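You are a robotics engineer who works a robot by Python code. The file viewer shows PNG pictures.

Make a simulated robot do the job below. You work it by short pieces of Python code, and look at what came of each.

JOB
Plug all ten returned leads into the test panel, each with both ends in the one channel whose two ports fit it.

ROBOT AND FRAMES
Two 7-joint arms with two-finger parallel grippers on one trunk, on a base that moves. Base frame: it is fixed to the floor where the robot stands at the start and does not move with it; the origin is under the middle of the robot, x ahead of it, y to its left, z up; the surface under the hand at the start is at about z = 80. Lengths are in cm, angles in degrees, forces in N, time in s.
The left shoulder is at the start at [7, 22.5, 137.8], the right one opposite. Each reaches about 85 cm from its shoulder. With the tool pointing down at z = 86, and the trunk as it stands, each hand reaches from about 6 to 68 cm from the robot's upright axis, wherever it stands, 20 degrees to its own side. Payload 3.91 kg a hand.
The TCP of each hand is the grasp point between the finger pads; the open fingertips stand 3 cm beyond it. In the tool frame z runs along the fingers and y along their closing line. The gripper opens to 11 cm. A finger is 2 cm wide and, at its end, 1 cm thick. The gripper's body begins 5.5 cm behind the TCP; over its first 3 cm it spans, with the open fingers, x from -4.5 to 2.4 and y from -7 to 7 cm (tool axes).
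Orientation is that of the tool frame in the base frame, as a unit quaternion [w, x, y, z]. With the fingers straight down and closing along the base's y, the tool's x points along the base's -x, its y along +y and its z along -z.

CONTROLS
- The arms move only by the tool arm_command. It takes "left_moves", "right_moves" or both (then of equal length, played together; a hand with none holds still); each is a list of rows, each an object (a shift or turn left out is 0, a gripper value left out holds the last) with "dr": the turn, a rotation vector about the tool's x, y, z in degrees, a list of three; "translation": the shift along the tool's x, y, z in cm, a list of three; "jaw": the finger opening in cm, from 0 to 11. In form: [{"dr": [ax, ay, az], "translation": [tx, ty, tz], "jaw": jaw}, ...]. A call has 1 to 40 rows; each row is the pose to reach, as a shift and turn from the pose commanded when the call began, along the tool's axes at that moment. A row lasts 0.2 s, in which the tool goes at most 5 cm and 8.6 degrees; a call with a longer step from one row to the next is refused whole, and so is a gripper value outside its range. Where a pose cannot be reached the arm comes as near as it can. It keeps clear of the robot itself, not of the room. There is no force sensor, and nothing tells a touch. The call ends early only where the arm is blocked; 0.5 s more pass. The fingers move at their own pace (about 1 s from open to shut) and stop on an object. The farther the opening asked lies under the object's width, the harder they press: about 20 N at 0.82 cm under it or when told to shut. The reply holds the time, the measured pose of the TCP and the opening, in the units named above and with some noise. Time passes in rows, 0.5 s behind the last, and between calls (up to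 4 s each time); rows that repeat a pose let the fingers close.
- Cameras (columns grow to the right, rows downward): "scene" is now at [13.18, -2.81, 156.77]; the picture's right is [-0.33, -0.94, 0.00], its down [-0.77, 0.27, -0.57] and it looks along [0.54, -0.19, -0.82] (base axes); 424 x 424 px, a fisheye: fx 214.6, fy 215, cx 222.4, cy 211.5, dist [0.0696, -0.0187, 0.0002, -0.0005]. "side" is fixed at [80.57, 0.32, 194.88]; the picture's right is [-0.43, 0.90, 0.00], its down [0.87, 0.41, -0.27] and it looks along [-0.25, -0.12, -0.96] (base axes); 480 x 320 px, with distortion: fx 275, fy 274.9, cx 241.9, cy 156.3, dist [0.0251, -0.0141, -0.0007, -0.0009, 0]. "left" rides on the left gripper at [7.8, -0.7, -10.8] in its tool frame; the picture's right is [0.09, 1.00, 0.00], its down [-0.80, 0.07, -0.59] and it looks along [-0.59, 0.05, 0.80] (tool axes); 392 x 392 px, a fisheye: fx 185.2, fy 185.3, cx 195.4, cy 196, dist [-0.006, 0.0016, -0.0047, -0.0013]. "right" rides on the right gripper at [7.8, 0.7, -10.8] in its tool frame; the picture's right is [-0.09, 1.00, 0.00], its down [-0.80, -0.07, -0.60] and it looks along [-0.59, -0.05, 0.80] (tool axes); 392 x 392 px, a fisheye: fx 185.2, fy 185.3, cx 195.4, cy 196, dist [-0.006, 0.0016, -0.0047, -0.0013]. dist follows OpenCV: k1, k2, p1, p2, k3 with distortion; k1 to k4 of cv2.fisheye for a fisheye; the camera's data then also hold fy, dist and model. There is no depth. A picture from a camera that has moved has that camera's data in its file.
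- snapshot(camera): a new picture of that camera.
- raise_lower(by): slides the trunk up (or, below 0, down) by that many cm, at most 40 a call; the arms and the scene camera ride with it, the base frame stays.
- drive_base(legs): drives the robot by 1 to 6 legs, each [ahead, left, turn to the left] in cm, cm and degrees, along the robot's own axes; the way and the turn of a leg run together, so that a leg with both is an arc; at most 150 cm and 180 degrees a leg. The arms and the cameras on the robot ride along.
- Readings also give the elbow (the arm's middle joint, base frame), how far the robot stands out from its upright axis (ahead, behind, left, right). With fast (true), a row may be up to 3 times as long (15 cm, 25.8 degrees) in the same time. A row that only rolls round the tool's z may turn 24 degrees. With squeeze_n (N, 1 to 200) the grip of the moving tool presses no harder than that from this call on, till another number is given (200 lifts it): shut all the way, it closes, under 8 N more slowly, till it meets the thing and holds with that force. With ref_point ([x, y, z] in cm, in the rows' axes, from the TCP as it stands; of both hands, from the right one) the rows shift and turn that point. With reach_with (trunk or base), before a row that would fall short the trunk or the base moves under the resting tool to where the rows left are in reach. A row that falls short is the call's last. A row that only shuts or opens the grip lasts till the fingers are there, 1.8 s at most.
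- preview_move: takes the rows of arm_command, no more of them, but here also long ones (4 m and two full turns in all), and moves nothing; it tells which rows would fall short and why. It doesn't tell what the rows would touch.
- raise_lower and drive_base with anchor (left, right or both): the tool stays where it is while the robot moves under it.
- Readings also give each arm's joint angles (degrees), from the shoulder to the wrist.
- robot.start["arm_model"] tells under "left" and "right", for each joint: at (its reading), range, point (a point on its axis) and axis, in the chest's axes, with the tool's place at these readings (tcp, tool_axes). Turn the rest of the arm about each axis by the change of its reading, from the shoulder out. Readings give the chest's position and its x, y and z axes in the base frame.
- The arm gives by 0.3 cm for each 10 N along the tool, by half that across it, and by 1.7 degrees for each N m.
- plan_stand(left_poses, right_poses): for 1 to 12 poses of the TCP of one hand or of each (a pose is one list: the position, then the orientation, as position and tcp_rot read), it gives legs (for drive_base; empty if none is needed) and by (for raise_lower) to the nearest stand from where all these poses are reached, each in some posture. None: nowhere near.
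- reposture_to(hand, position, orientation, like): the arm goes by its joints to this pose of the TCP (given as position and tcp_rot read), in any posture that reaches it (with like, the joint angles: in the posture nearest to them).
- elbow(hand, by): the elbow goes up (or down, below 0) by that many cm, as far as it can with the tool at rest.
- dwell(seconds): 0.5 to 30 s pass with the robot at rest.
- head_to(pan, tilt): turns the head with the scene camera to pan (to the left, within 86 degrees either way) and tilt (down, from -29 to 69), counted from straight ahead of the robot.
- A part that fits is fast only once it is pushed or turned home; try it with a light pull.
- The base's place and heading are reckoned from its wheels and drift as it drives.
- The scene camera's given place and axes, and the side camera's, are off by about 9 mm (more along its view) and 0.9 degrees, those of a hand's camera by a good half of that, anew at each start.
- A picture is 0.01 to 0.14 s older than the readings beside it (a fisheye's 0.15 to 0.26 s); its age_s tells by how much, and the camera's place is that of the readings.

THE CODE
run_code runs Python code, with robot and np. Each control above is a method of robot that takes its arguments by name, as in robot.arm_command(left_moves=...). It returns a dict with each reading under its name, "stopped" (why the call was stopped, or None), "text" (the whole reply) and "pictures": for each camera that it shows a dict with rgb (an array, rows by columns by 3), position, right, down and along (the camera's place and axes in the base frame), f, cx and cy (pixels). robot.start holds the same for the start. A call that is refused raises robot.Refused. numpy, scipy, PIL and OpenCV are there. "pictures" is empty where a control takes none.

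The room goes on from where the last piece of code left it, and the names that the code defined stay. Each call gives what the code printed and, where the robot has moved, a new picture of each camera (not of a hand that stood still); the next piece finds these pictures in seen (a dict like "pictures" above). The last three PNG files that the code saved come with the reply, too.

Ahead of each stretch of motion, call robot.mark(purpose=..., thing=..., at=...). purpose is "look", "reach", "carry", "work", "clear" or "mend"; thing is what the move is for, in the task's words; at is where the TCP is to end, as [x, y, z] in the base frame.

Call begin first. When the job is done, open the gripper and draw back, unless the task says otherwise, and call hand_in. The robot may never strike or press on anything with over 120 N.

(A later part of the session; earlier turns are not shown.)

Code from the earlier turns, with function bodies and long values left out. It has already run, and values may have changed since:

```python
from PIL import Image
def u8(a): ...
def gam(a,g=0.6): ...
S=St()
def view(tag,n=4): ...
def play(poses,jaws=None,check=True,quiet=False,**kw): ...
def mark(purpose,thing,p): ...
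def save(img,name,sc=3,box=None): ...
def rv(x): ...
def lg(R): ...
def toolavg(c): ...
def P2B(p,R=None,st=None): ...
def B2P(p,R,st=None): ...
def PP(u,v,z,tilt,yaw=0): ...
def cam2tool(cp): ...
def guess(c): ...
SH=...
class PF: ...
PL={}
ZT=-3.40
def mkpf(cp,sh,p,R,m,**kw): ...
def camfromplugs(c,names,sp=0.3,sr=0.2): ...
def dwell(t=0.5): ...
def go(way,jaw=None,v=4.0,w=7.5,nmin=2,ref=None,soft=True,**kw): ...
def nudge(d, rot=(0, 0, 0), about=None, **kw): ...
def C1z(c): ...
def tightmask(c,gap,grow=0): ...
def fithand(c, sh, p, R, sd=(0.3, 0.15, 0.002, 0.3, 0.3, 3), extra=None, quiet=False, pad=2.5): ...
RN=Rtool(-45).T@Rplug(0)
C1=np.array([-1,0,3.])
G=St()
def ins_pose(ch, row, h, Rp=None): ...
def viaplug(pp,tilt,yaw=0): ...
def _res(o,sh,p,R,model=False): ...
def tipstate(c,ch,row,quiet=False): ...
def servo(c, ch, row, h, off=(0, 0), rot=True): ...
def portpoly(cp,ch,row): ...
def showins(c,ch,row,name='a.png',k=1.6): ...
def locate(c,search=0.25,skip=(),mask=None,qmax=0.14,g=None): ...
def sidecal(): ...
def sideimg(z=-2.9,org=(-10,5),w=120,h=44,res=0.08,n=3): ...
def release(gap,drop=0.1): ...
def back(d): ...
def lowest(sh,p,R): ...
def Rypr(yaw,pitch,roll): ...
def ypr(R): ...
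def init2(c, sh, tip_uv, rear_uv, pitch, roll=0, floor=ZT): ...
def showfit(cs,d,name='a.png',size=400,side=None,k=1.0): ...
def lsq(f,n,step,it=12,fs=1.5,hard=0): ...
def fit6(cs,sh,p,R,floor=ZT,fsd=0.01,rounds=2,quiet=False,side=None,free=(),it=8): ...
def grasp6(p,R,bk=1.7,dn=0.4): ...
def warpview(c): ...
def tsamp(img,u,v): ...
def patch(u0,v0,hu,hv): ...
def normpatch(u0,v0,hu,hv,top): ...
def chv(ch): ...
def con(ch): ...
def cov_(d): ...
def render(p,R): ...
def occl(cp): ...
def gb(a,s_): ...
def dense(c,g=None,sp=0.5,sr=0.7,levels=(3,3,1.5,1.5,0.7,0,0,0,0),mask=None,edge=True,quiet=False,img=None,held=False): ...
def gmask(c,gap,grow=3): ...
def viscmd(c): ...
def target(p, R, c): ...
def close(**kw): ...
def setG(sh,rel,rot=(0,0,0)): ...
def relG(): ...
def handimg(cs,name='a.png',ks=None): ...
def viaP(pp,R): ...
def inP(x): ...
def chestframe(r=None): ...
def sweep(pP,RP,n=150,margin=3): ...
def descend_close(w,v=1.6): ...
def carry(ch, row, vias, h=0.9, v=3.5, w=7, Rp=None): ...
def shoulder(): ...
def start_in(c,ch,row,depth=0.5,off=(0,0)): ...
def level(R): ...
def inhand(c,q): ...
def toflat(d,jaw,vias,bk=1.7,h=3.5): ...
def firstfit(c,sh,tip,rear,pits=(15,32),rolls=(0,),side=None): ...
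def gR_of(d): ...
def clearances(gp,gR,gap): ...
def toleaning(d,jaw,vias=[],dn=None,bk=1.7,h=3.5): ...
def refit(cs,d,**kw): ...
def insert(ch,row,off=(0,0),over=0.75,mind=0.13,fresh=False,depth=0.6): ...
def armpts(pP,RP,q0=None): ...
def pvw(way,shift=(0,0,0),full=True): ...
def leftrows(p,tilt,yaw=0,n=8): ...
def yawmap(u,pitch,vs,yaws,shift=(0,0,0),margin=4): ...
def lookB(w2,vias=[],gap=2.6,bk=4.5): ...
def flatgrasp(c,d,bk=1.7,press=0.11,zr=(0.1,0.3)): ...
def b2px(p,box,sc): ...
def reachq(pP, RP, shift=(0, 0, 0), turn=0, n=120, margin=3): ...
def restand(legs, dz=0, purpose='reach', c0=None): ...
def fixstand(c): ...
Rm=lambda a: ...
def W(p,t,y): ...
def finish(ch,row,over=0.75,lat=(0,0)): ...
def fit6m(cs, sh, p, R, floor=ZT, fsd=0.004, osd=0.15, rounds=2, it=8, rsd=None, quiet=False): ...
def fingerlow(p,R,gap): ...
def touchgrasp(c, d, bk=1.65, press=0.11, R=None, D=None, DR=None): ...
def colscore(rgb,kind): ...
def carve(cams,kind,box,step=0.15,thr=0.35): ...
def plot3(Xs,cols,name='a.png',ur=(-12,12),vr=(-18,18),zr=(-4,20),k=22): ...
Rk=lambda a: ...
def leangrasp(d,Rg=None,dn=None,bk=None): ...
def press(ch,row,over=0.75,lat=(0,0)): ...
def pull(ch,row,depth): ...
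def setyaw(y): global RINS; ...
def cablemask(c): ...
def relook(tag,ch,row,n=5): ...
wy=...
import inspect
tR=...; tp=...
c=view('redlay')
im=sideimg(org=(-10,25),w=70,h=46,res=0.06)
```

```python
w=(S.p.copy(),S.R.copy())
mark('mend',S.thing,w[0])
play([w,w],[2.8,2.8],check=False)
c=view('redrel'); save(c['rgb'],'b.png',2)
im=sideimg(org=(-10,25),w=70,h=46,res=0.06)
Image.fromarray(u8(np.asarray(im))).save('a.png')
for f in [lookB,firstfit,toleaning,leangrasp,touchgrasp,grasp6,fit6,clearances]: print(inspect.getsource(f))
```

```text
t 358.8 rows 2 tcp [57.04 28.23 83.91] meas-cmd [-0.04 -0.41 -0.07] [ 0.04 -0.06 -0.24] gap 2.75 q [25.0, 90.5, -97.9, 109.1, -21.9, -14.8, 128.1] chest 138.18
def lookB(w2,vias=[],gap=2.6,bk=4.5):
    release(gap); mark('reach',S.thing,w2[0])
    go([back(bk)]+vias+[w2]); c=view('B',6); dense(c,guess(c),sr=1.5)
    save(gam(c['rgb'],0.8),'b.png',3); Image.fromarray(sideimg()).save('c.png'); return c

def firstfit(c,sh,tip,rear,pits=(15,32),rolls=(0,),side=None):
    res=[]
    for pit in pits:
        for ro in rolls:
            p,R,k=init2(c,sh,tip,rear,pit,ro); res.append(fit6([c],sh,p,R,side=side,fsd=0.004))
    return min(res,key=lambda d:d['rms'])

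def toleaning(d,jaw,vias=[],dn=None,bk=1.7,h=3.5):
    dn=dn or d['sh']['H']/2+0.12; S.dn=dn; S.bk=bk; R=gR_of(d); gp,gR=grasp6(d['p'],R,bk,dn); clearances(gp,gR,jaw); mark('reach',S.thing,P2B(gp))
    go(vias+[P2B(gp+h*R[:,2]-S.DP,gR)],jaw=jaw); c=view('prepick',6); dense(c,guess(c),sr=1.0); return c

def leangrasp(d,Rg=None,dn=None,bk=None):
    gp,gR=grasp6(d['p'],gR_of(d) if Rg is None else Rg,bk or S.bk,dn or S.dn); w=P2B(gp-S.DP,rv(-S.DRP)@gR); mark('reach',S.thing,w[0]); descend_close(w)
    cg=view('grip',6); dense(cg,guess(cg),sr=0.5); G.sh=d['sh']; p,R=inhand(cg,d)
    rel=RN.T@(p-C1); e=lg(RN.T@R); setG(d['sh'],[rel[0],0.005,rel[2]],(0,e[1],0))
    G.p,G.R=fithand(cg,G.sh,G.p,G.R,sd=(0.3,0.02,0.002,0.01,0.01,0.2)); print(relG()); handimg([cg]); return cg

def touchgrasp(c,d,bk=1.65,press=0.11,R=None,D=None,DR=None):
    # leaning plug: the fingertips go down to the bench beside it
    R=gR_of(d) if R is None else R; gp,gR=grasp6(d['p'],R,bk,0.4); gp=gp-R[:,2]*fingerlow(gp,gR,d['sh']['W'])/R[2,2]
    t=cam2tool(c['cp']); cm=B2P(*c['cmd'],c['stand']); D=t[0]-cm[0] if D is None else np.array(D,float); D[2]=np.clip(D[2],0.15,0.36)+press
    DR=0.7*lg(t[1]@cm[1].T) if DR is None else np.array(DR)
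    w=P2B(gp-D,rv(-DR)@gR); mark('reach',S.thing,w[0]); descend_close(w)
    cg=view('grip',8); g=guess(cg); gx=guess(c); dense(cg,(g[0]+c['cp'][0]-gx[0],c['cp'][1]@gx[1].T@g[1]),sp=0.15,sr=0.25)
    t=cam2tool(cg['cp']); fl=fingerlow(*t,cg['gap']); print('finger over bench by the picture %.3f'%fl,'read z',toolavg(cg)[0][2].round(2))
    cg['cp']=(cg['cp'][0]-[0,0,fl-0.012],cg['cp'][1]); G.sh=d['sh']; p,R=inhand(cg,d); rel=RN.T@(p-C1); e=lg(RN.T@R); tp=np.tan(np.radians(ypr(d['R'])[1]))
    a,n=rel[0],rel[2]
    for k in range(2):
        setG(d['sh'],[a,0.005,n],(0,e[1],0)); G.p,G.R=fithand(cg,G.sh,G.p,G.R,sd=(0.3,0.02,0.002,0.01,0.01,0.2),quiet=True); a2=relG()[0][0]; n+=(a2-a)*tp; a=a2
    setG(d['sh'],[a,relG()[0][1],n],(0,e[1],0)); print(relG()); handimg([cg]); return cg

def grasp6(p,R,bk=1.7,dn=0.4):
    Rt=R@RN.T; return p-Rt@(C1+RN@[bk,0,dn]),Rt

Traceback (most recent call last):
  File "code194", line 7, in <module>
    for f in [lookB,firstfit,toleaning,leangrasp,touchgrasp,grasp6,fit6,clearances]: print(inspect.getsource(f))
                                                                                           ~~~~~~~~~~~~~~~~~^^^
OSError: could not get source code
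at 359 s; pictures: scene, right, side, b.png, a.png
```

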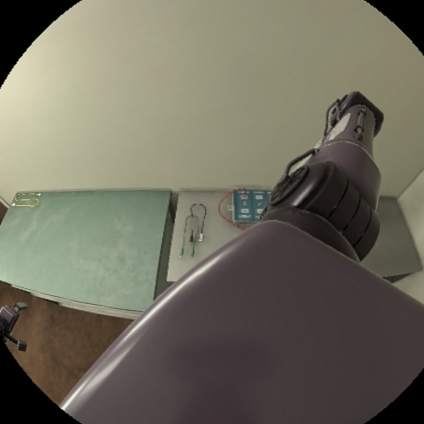

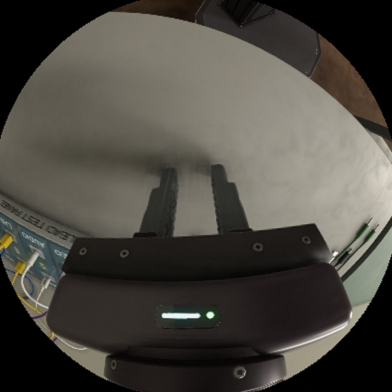

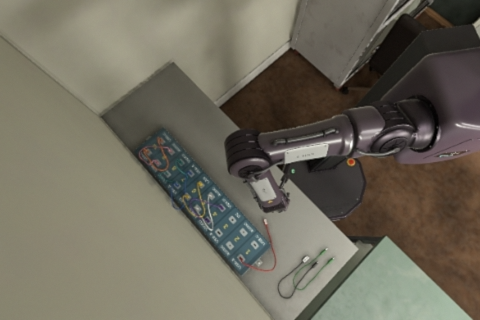

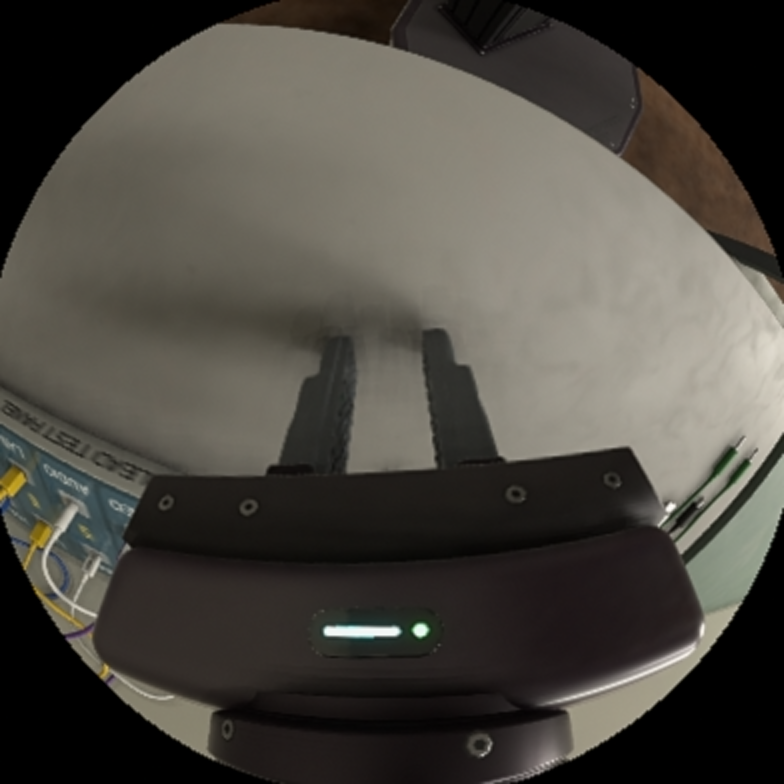

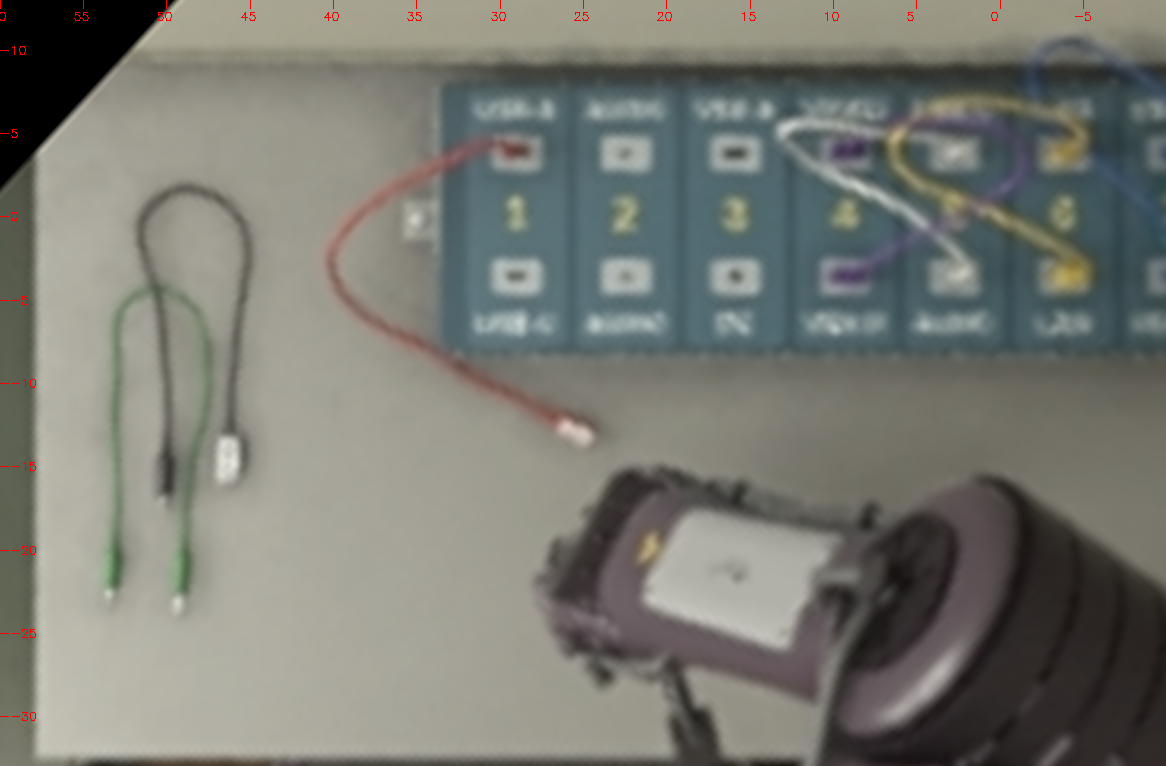

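```python
print(SH['USBC'])
im=sideimg(org=(-12,27),w=20,h=14,res=0.02,n=8)
Image.fromarray(u8(np.asarray(im))).save('a.png')
```

```text
{'k': 'box', 'L': 2.14, 'W': 1.18, 'H': 0.6, 'll': 1.98, 'lw': 0.95, 'lc': 0.0, 'Lt': 0.6, 'Wt': 0.83, 'Ht': 0.25, 'r0': 0.3, 'r1': 0.22}
at 359 s; pictures: a.png
```

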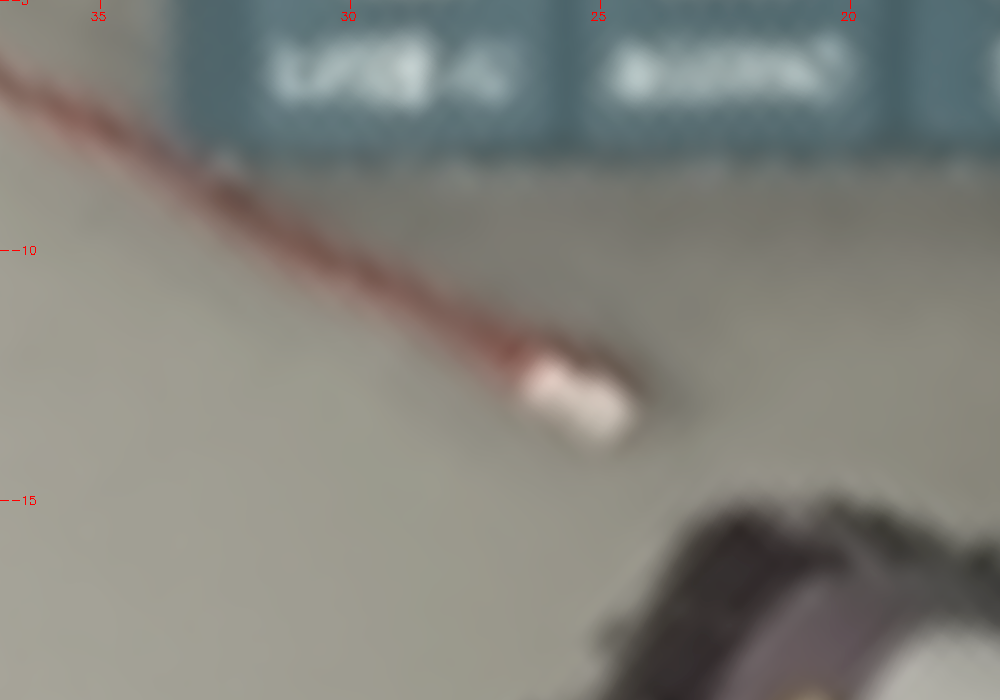

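```python
for pit in (0,10,20):
  for ro in (-25,0,25):
    R=Rypr(62,pit,ro); gp,gR=grasp6(np.array([-13.4,24.5,ZT+0.45]),R,1.65,0.3)
    print(pit,ro,end=' '); clearances(gp,gR,2.4); print('    ',reachq(gp,gR))
w2=PP(-12.5,24.5,5.5,-22,50); print(pvw([w2]))
```

```text
0 -25 fingers over bench -0.75 body lowest -3.0 over panel -3.0 wrist [ 0. 36. 12.]
     (5, [51, 31, -142, 24, -79, 59, 61])
0 0 fingers over bench 0.15 body lowest 0.3 over panel 0.3 wrist [-6. 39. 13.]
     (13, [63, 43, -133, 58, -71, 23, 100])
0 25 fingers over bench -0.75 body lowest -3.0 over panel 2.9 wrist [-12.  42.  12.]
     (9, [63, 36, -137, 63, -75, 10, 128])
10 -25 fingers over bench -0.45 body lowest -1.2 over panel -1.2 wrist [-1. 33. 14.]
     (18, [61, 52, -129, 55, -66, 36, 74])
10 0 fingers over bench 0.44 body lowest 2.0 over panel 2.0 wrist [-7. 36. 16.]
     (19, [66, 56, -127, 74, -65, 10, 104])
10 25 fingers over bench -0.45 body lowest -1.2 over panel 4.6 wrist [-13.  40.  14.]
     (14, [66, 47, -132, 77, -70, -3, 134])
20 -25 fingers over bench -0.11 body lowest 0.5 over panel 0.5 wrist [-2. 31. 16.]
     (25, [62, 65, -122, 70, -58, 25, 75])
20 0 fingers over bench 0.73 body lowest 3.6 over panel 3.6 wrist [-9. 33. 18.]
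     (25, [65, 68, -122, 85, -58, 0, 103])
20 25 fingers over bench -0.11 body lowest 0.5 over panel 6.1 wrist [-14.  37.  16.]
     (19, [66, 58, -128, 89, -65, -15, 135])
every row is in reach
at 359 s; pictures: scene, side
```

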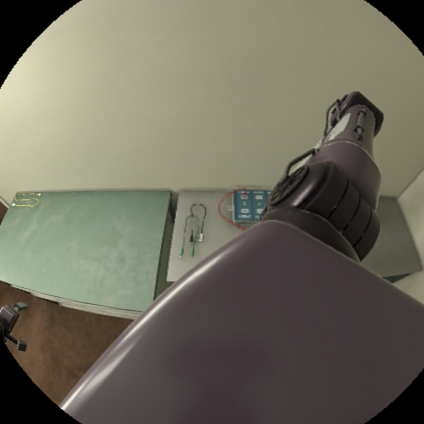

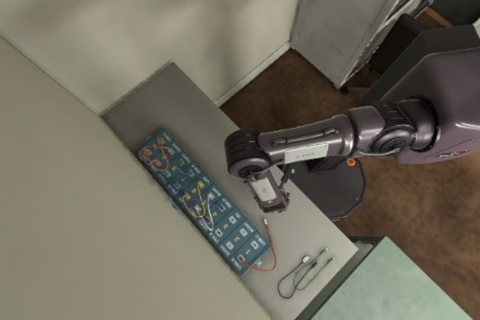

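```python
w2=PP(-12.3,25.0,5.5,-22,55); mark('reach',S.thing,w2[0])
go([PP(-18.8,22.0,3.5,-8,30),w2],jaw=2.6); cB1=view('B',8); dense(cB1,guess(cB1),sr=1.5)
save(gam(cB1['rgb'],0.8),'b.png',3)
im=sideimg(org=(-10,25),w=70,h=46,res=0.06)
Image.fromarray(u8(np.asarray(im))).save('a.png')
```

```text
t 360.9 rows 8 tcp [64.71 31.88 89.03] meas-cmd [ 0.02 -0.19 -0.05] [-0.07 -0.05 -0.06] gap 2.62 q [37.2, 82.5, -82.6, 95.5, -67.0, -5.6, 102.7] chest 138.08
B px 12124 edge 16 rms 4.9 last 0.0 sd 0.013 0.03 tool [-12.9   24.82   5.64] vis-read [-0.61  0.07  0.29] [ 0.24 -0.39 -0.53] vis-cmd [-0.6  -0.18  0.14] [ 0.19 -0.49 -0.56]
at 361 s; pictures: scene, right, side, b.png, a.png
```

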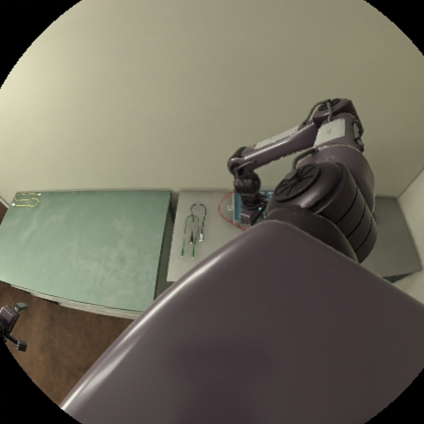

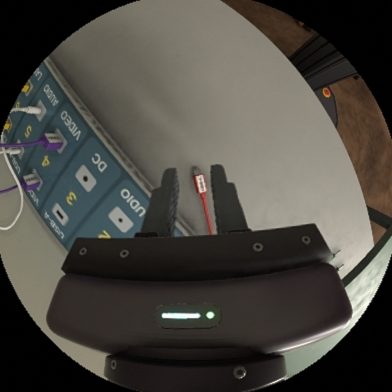

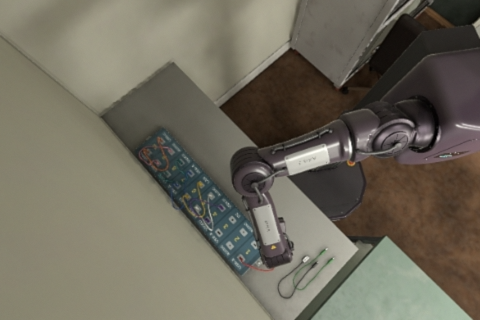

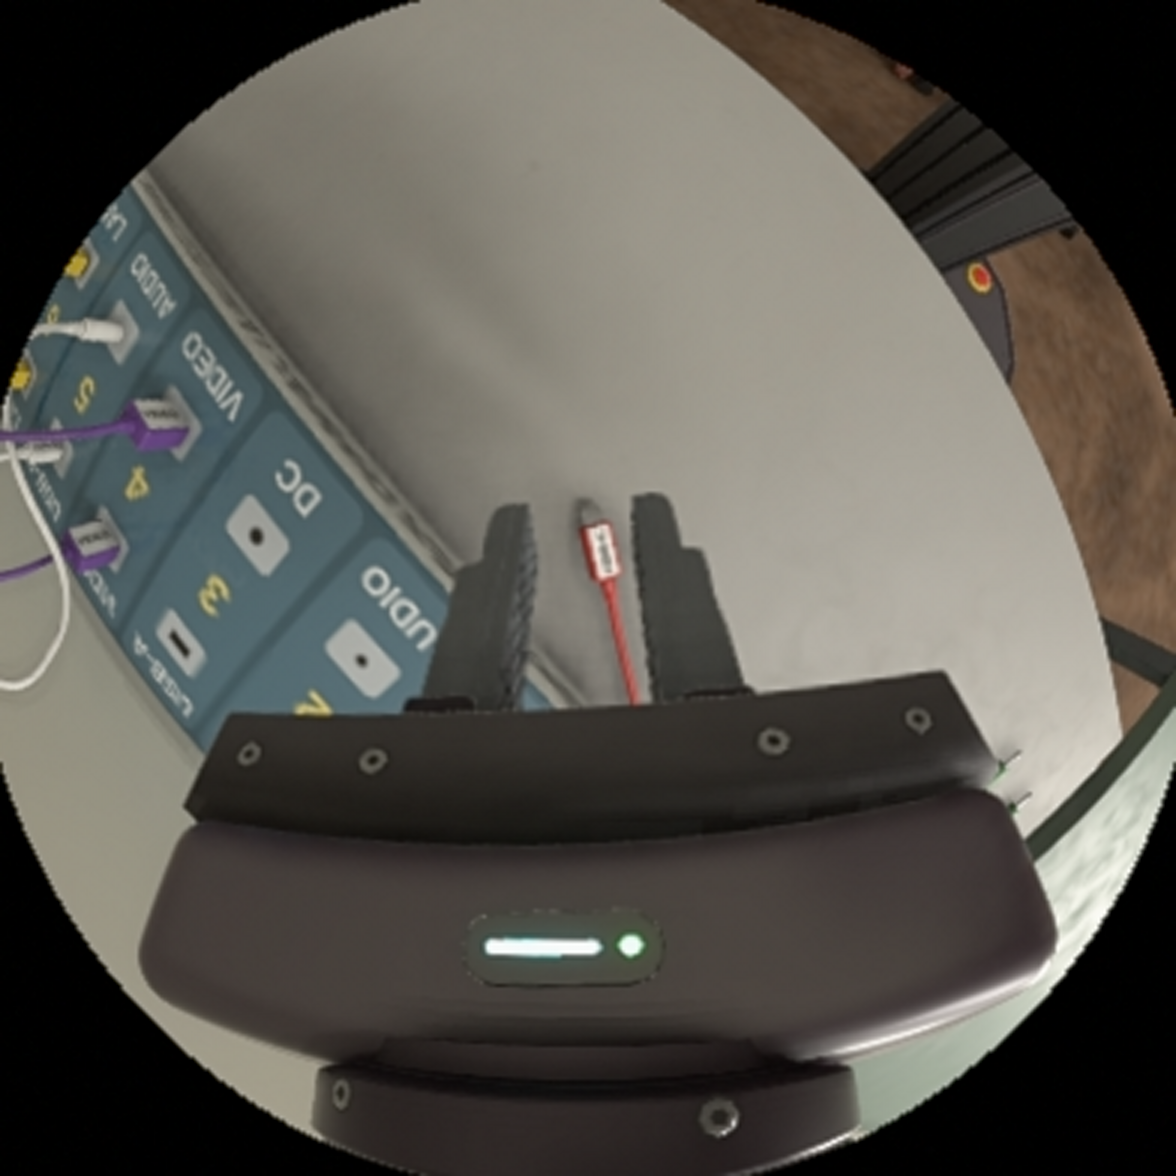

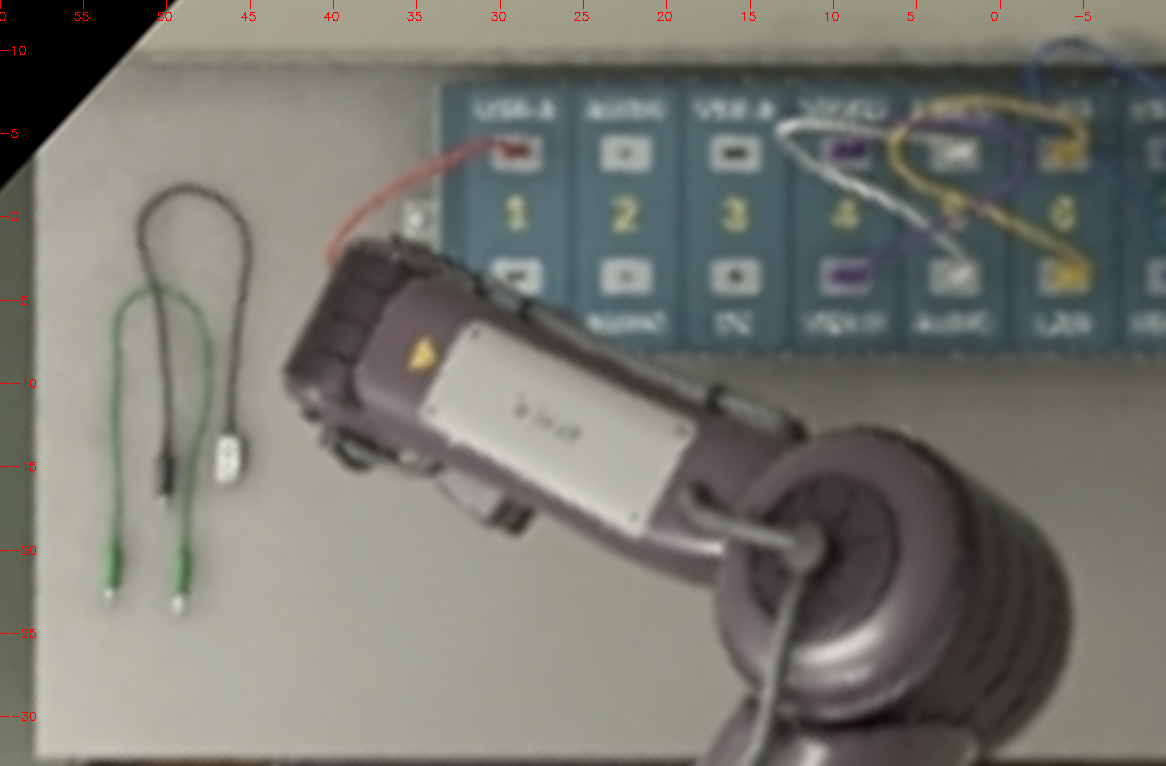

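```python
res=[]
for pit in (5,15,28):
    for ro in (-25,0,25):
        p,R,k=init2(cB1,SH['USBC'],(588/3-0.33,503/3-0.33),(607/3-0.33,580/3-0.33),pit,ro); d=fit6([cB1],SH['USBC'],p,R,fsd=0.004); res.append(d)
d=min(res,key=lambda d:d['rms']); print(d['p'],ypr(d['R']),d['rms']); showfit([cB1],d)
```

```text
shoulder [-13.164  24.511  -2.991] ypr [ 66.2  20.4 -12.9] lowest -0.001 rms 0.966 sd [0.01 0.01 0.01 0.86 0.75 0.22] 1 {}
shoulder [-13.255  24.512  -2.87 ] ypr [63.6 -0.2 26.4] lowest -0.009 rms 0.507 sd [0.01 0.01 0.01 0.92 1.03 0.44] 1 {}
shoulder [-13.247  24.528  -2.961] ypr [63.6  2.4 26.1] lowest -0.089 rms 0.539 sd [0.01 0.01 0.04 0.85 1.   0.46] 1 {}
shoulder [-13.154  24.521  -2.96 ] ypr [ 66.6  23.4 -14.1] lowest -0.002 rms 1.000 sd [0.01 0.01 0.01 0.79 0.76 0.24] 1 {}
shoulder [-13.254  24.512  -2.869] ypr [63.6  0.1 26.5] lowest -0.001 rms 0.665 sd [0.01 0.01 0.01 0.88 1.09 0.5 ] 1 {}
shoulder [-13.256  24.512  -2.862] ypr [63.6 -0.  27.3] lowest -0.000 rms 0.509 sd [0.01 0.01 0.01 0.82 1.03 0.48] 1 {}
shoulder [-13.124  24.592  -2.939] ypr [ 66.8  27.  -12.7] lowest -0.002 rms 1.023 sd [0.01 0.01 0.01 0.84 0.81 0.23] 1 {}
shoulder [-13.248  24.518  -2.902] ypr [63.6  1.4 26.4] lowest -0.033 rms 0.520 sd [0.01 0.01 0.03 0.81 1.01 0.48] 1 {}
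shoulder [-13.258  24.514  -2.872] ypr [63.5 -0.5 26.1] lowest -0.020 rms 0.653 sd [0.01 0.01 0.01 0.92 1.08 0.5 ] 1 {}
[-13.25479545  24.51181131  -2.86962673] [63.60439292 -0.21004994 26.42477586] 0.2921893503281239
at 361 s; pictures: a.png
```

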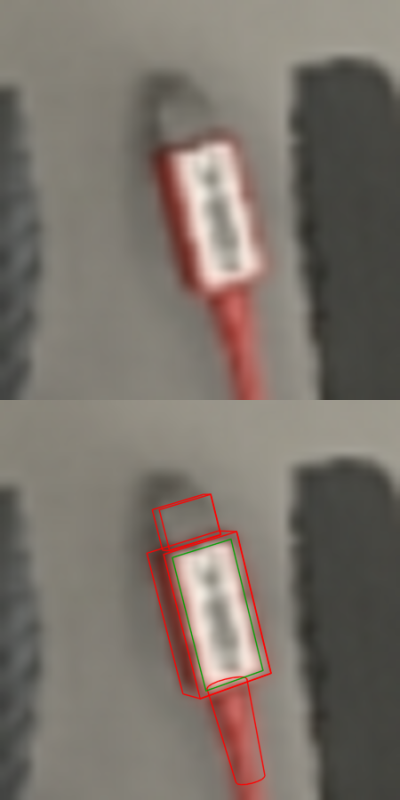

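```python
Rg=Rypr(63.6,4,3); gp,gR=grasp6(d['p'],Rg,1.75,0.4); gp=gp-Rg[:,2]*fingerlow(gp,gR,2.2)/Rg[2,2]; clearances(gp,gR,2.2); print(reachq(gp,gR))
D0=np.array([-0.45,-0.2,0.15])
wh=P2B(gp+[0,0,3.0]-D0,gR); print(pvw([wh,P2B(gp-D0,gR)]))
mark('reach',S.thing,P2B(gp))
go([wh],jaw=2.3); c=view('prepick',8); dense(c,guess(c),sr=1.0)
d=fit6m([c,cB1],SH['USBC'],d['p'],d['R']); showfit([c,cB1],d); save(gam(c['rgb'],0.8),'b.png',3)
```

```text
fingers over bench 0.00 body lowest 0.5 over panel 1.2 wrist [-7. 39. 14.]
(15, [66, 48, -132, 67, -69, 15, 105])
every row is in reach
t 362.3 rows 5 tcp [65.47 34.16 85.93] meas-cmd [ 0.05 -0.35 -0.13] [-0.04 -0.14  0.03] gap 2.35 q [55.8, 57.0, -106.0, 70.1, -82.6, -0.1, 99.7] chest 137.97
prepick px 14692 edge 11 rms 4.4 last 0.0 sd 0.011 0.02 tool [-11.93  27.35   2.62] vis-read [-0.34  0.25  0.26] [-0.04 -0.01 -0.01] vis-cmd [-0.36 -0.1   0.14] [-0.14 -0.18  0.01]
shoulder [-13.236  24.517  -2.853] ypr [64.1  1.  29. ] rms 0.3089 sd [0.   0.01 0.01 0.66 0.58 0.28] offs [[0.06, 0.06, -0.53]]
at 362 s; pictures: scene, right, side, a.png, b.png
```

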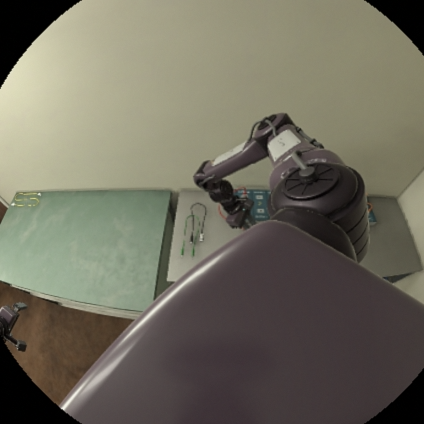

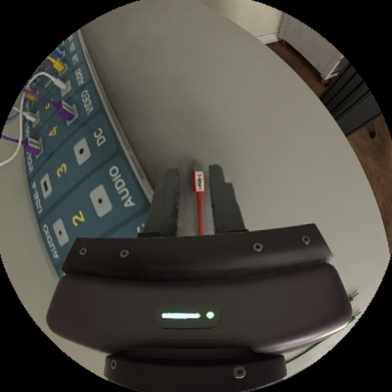

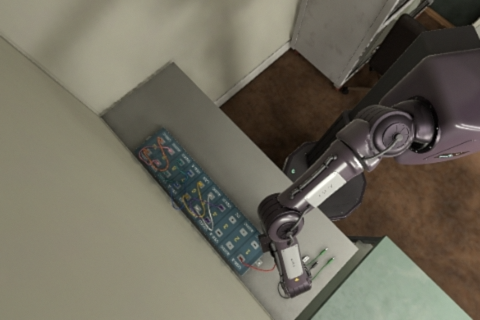

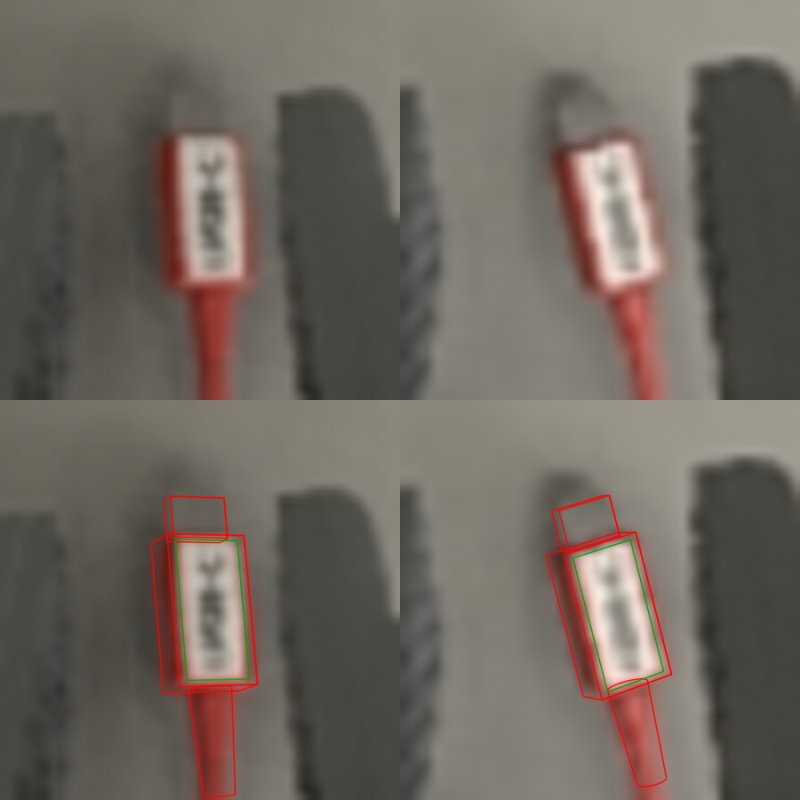

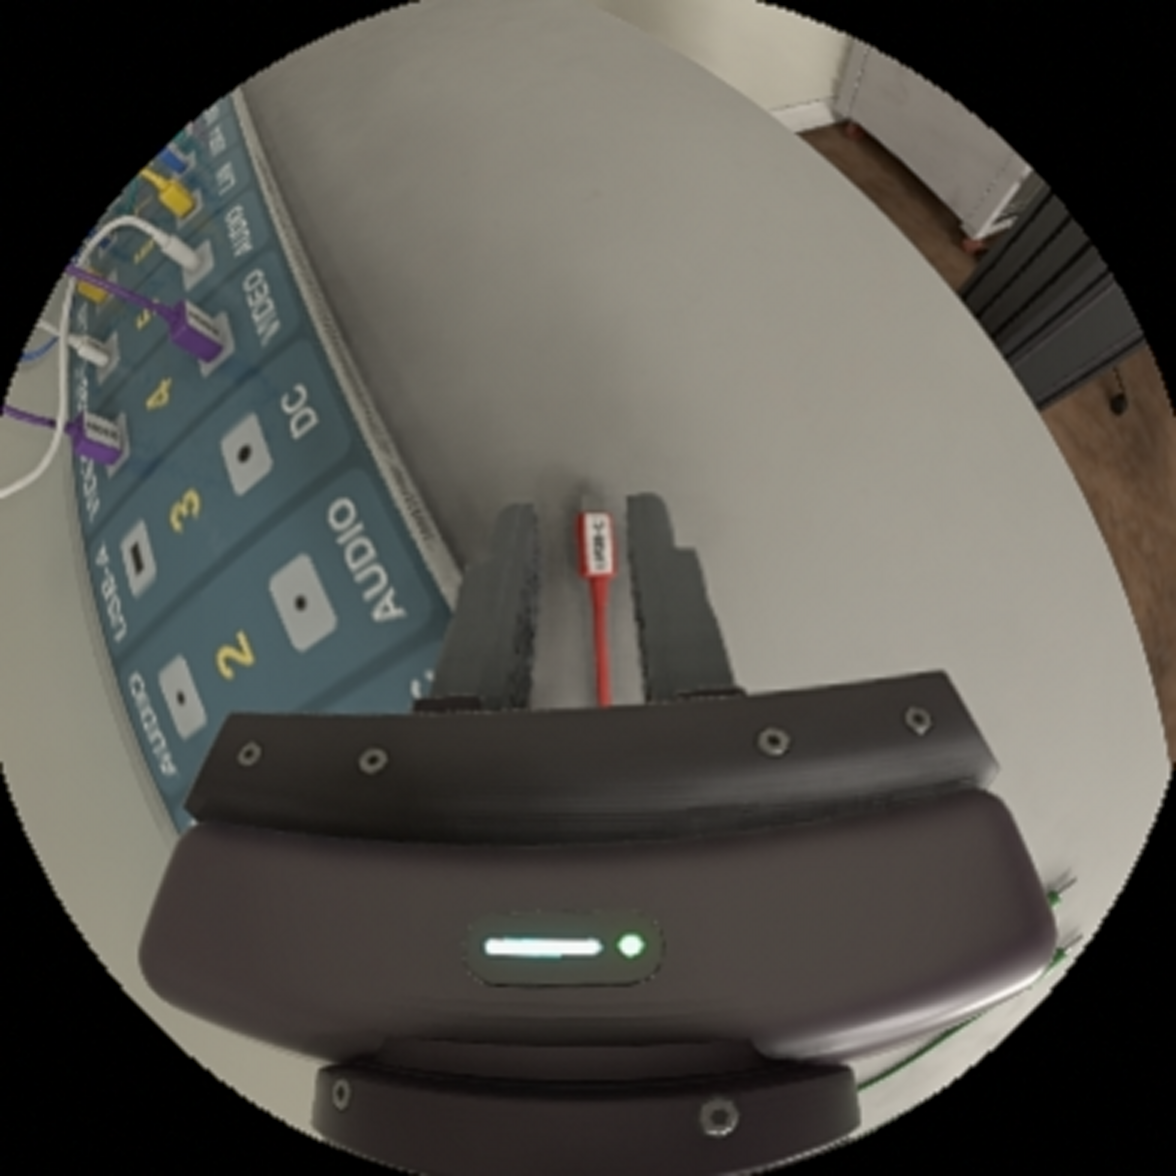

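```python
Rg=Rypr(64.0,4,4); gp,gR=grasp6(d['p'],Rg,1.72,0.4); gp=gp-Rg[:,2]*fingerlow(gp,gR,1.3)/Rg[2,2]; clearances(gp,gR,1.3)
D=np.array([-0.34,-0.14,0.15+0.06])
w=P2B(gp-D,rv([0.1,0.15,0])@gR); mark('reach',S.thing,w[0]); descend_close(w)
cg=view('grip',8); dense(cg,guess(cg),sr=0.3)
t=cam2tool(cg['cp']); print('finger over bench by the picture %.3f'%fingerlow(*t,cg['gap']),'read z',toolavg(cg)[0][2].round(2))
G.sh=d['sh']; p,R=inhand(cg,d); rel=RN.T@(p-C1); e=lg(RN.T@R)
setG(d['sh'],[rel[0],0.005,rel[2]],(e[0],e[1],e[2])); print(relG())
G.p,G.R=fithand(cg,G.sh,G.p,G.R,sd=(0.3,0.05,0.05,10,1,1)); print(relG()); handimg([cg])
```

```text
fingers over bench 0.00 body lowest 0.3 over panel 1.3 wrist [-7. 39. 14.]
t 363.7 rows 4 tcp [65.26 34.25 82.96] meas-cmd [-0.01 -0.21 -0.04] [-0.37  0.11  0.17] gap 1.22 q [55.8, 51.1, -113.3, 63.7, -77.1, 3.9, 99.9] chest 138.1
grip px 16093 edge 8 rms 4.4 last 0.001 sd 0.009 0.03 tool [-12.1   27.28  -0.37] vis-read [-0.39  0.09  0.2 ] [-0.14  0.1  -0.01] vis-cmd [-0.37 -0.12  0.21] [-0.47  0.11  0.17]
finger over bench by the picture 0.012 read z 83.01
rel C1 [1.71  0.026 0.532] tip [2.31  0.027 0.558] [25.  -2.5  0.7]
(array([1.71 , 0.005, 0.532]), array([25. , -2.5,  0.7]))
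in hand: change [ 0.006 -0.003 -0.008 -2.228  0.561 -0.385] rms 0.47 shoulder in tool [ 0.584 -0.006  3.844]
(array([1.717, 0.006, 0.523]), array([22.8, -1.9,  0.4]))
at 364 s; pictures: scene, right, side, a.png
```

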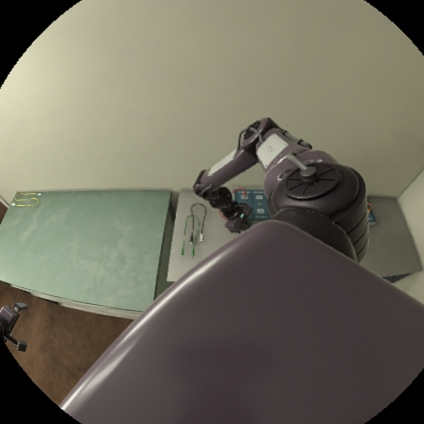

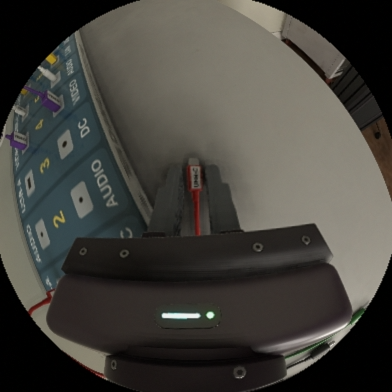

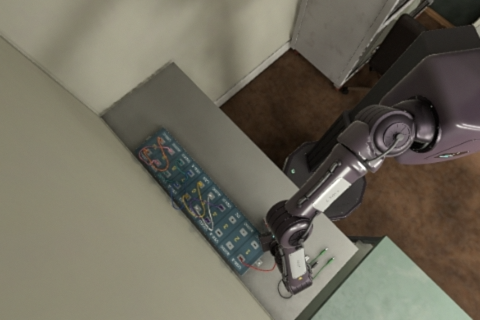

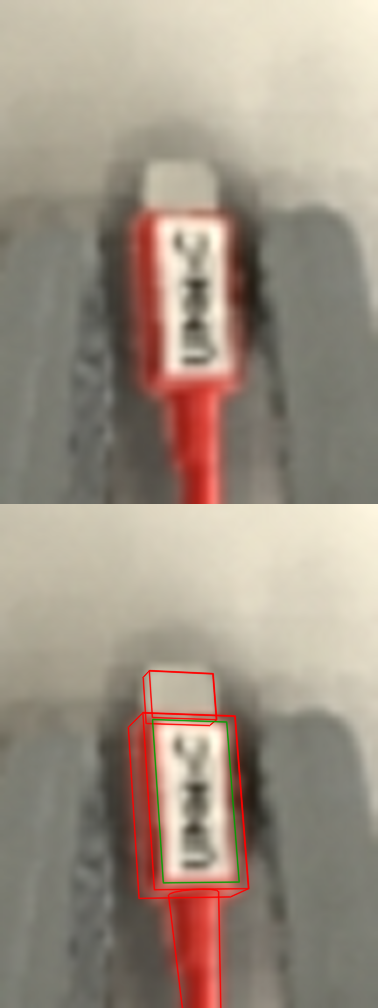

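```python
setG(d['sh'],[1.715,0.006,0.525],(23.8,-2.1,0.4))
ip,iR=ins_pose(1,0,0.9); print(ip,reachq(ip,iR))
c=carry(1,0,[(shoulder()+[-0.5,0,3.6],0.15),([-10,27.5,3.8],0.72)]); showins(c,1,0)
```

```text
[-5.81538595 27.83176541  4.541772  ] (41, [-23, 83, -60, 103, 43, -36, 96])
t 367.4 rows 16 tcp [71.67 34.96 87.9 ] meas-cmd [ 0.06 -0.13  0.05] [-0.23  0.11  0.15] gap 1.22 q [34.8, 83.9, -122.3, 102.9, 46.2, -38.4, 101.8] chest 137.77
t 367.9 meas-cmd [-0.05 -0.33 -0.13] [-0.23  0.11  0.15] gap 1.22 [34.7, 83.8, -122.3, 102.8, 46.2, -38.4, 101.9]
preins px 11303 edge 0 rms 4.7 last 0.001 sd 0.014 0.05 tool [-5.85 27.85  4.4 ] vis-read [-0.41  0.05  0.27] [-0.2  -0.17 -0.26] vis-cmd [-0.45 -0.22  0.14] [-0.44 -0.13 -0.18]
  tip-port [-0.042  0.006  0.749] turn [-0.14  0.12 -0.03]
at 368 s; pictures: scene, right, side, a.png
```

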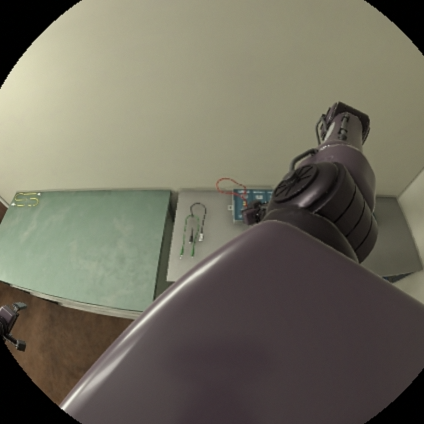

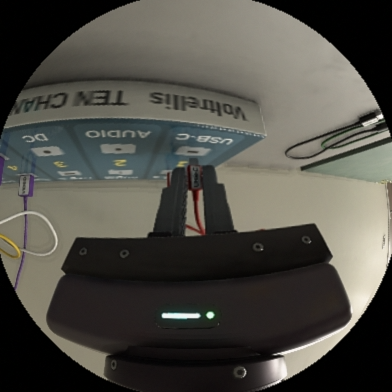

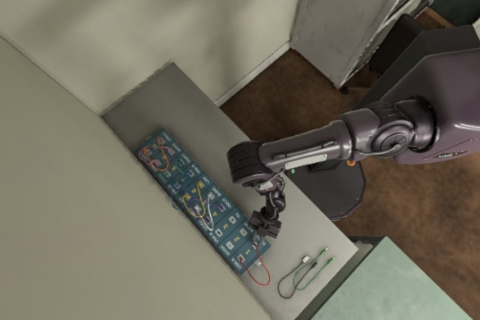

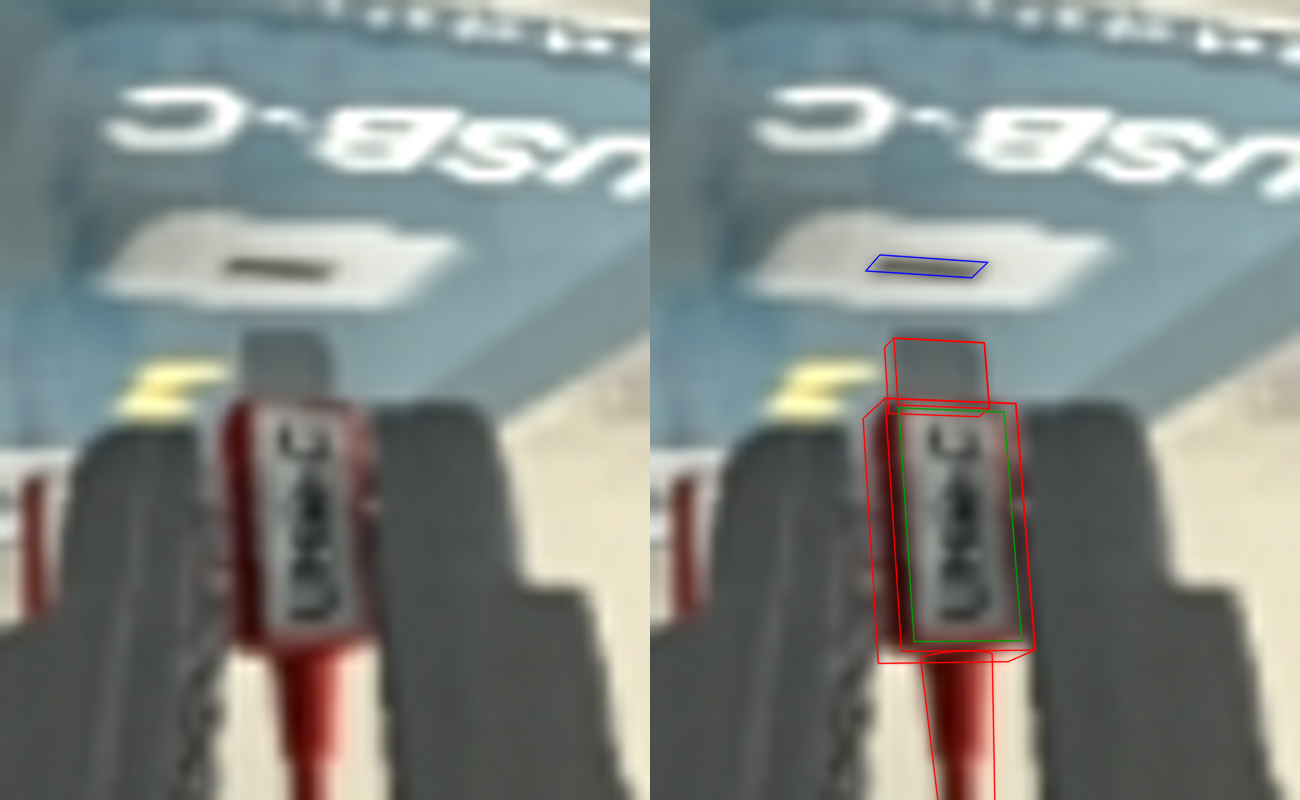

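```python
p2,R2=fithand(c,G.sh,G.p,G.R,sd=(0.3,0.05,0.002,10,0.01,1))
print(insert(1,0,mind=0.08))
```

```text
in hand: change [ 0.037  0.131  0.001  8.285 -0.     2.247] rms 0.95 shoulder in tool [ 0.648 -0.125  3.828]
t 369.1 rows 6 tcp [71.65 35.   86.85] meas-cmd [-0.01 -0.09  0.36] [ 0.08 -0.48 -0.2 ] gap 1.22 q [33.6, 81.2, -122.4, 100.1, 47.8, -38.9, 102.9] chest 137.96
in px 9459 edge 0 rms 4.5 last 0.002 sd 0.016 0.06 tool [-5.83 27.91  3.51] vis-read [-0.46 -0.01  0.24] [-0.21 -0.11 -0.22] vis-cmd [-0.47 -0.17  0.6 ] [-0.12 -0.62 -0.38]
  tip-port [ 0.016  0.087 -0.109] turn [ 0.31 -0.48 -0.2 ]
t 369.9 rows 3 tcp [71.71 34.93 86.38] meas-cmd [-0.02 -0.17  0.61] [ 0.21 -1.12 -0.26] gap 1.25 q [33.3, 80.4, -122.2, 98.9, 47.3, -39.0, 104.0] chest 137.92
home px 8540 edge 0 rms 4.4 last 0.002 sd 0.021 0.07 tool [-5.81 27.9   3.06] vis-read [-0.46  0.01  0.25] [-0.29 -0.04 -0.31] vis-cmd [-0.52 -0.18  0.88] [-0.12 -1.26 -0.66]
  tip-port [ 0.04   0.07  -0.558] turn [ 0.32 -0.42 -0.48]
t 370.5 rows 3 tcp [71.77 34.91 86.42] meas-cmd [ 0.12 -0.19 -0.28] [0.01 0.43 0.3 ] gap 1.25 q [33.4, 81.5, -122.0, 100.0, 46.5, -38.0, 103.6] chest 137.78
pull px 8763 edge 0 rms 4.4 last 0.002 sd 0.019 0.06 tool [-5.78 27.9   3.07] vis-read [-0.53  0.03  0.25] [-0.12 -0.47 -0.53] vis-cmd [-0.42 -0.18 -0.05] [-0.11 -0.11 -0.27]
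  tip-port [ 0.033  0.085 -0.57 ] turn [ 0.33  0.03 -0.09]
depth 0.558 -> 0.570
True
at 371 s; pictures: scene, right, side, a.png
```

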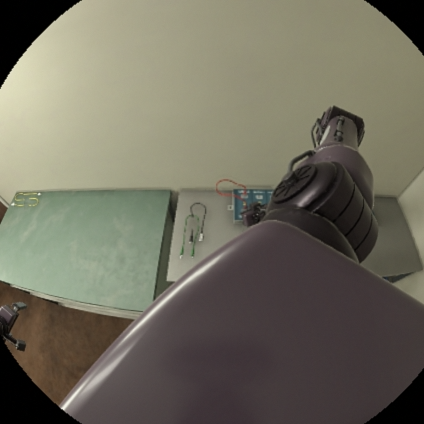

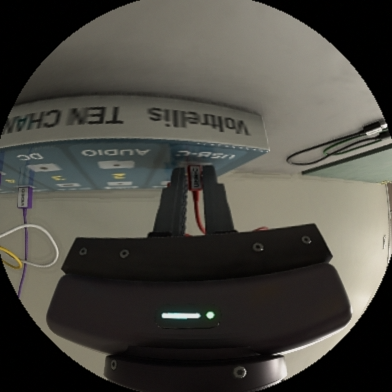

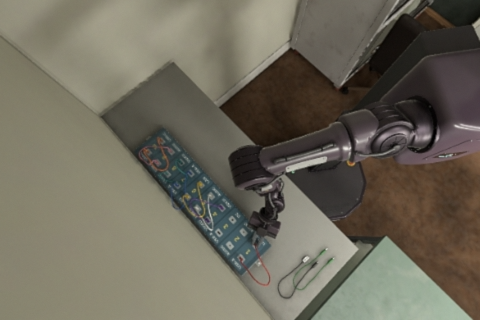

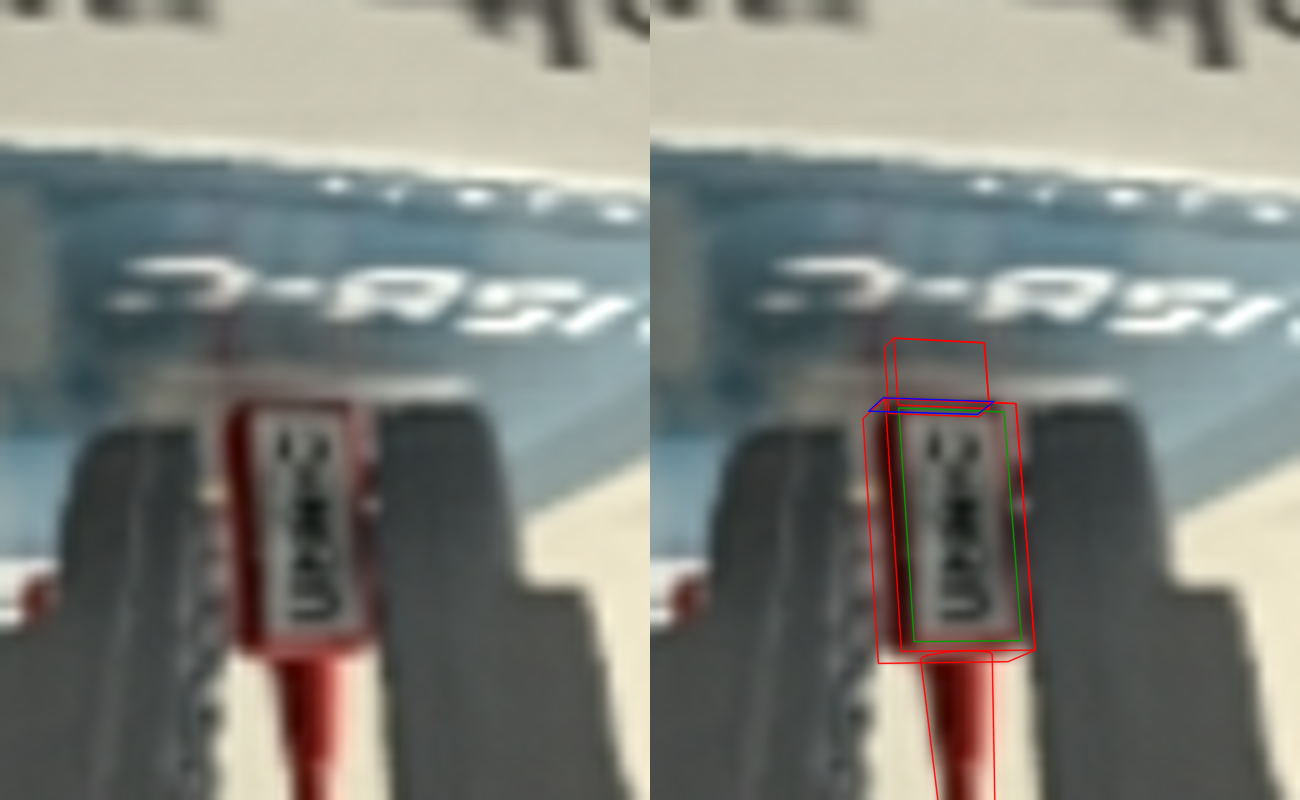

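```python
im=sideimg(org=(-8,37),w=50,h=40,res=0.045,n=6)
Image.fromarray(u8(np.asarray(im))).save('a.png')
print({k:(round(v['u'],2),round(v['v'],2),round(v['yaw'],1)) for k,v in PL.items() if k[:3] in('blk','grn')})
print(SH['DC'],SH['AUD'],SH['USBA'])
```

```text
{'blkA': (np.float64(-15.47), np.float64(46.36), np.float64(-2.4)), 'blkD': (np.float64(-16.7), np.float64(50.08), np.float64(-0.7)), 'grnR': (np.float64(-22.63), np.float64(49.09), np.float64(-2.3)), 'grnL': (np.float64(-22.42), np.float64(53.28), np.float64(-2.6))}
{'k': 'cyl', 'L': 2.4, 'W': 1.05, 'H': 1.05, 'Lt': 1.0, 'Wt': 0.55, 'Ht': 0.55, 'r0': 0.32, 'r1': 0.22} {'k': 'cyl', 'L': 2.32, 'W': 0.88, 'H': 0.88, 'Lt': 1.26, 'Wt': 0.35, 'Ht': 0.35, 'r0': 0.32, 'r1': 0.22} {'k': 'box', 'L': 2.41, 'W': 1.55, 'H': 0.805, 'll': 2.19, 'lw': 1.235, 'lc': 0.0, 'Lt': 0.85, 'Wt': 1.2, 'Ht': 0.45, 'r0': 0.3, 'r1': 0.2}
at 371 s; pictures: a.png
```

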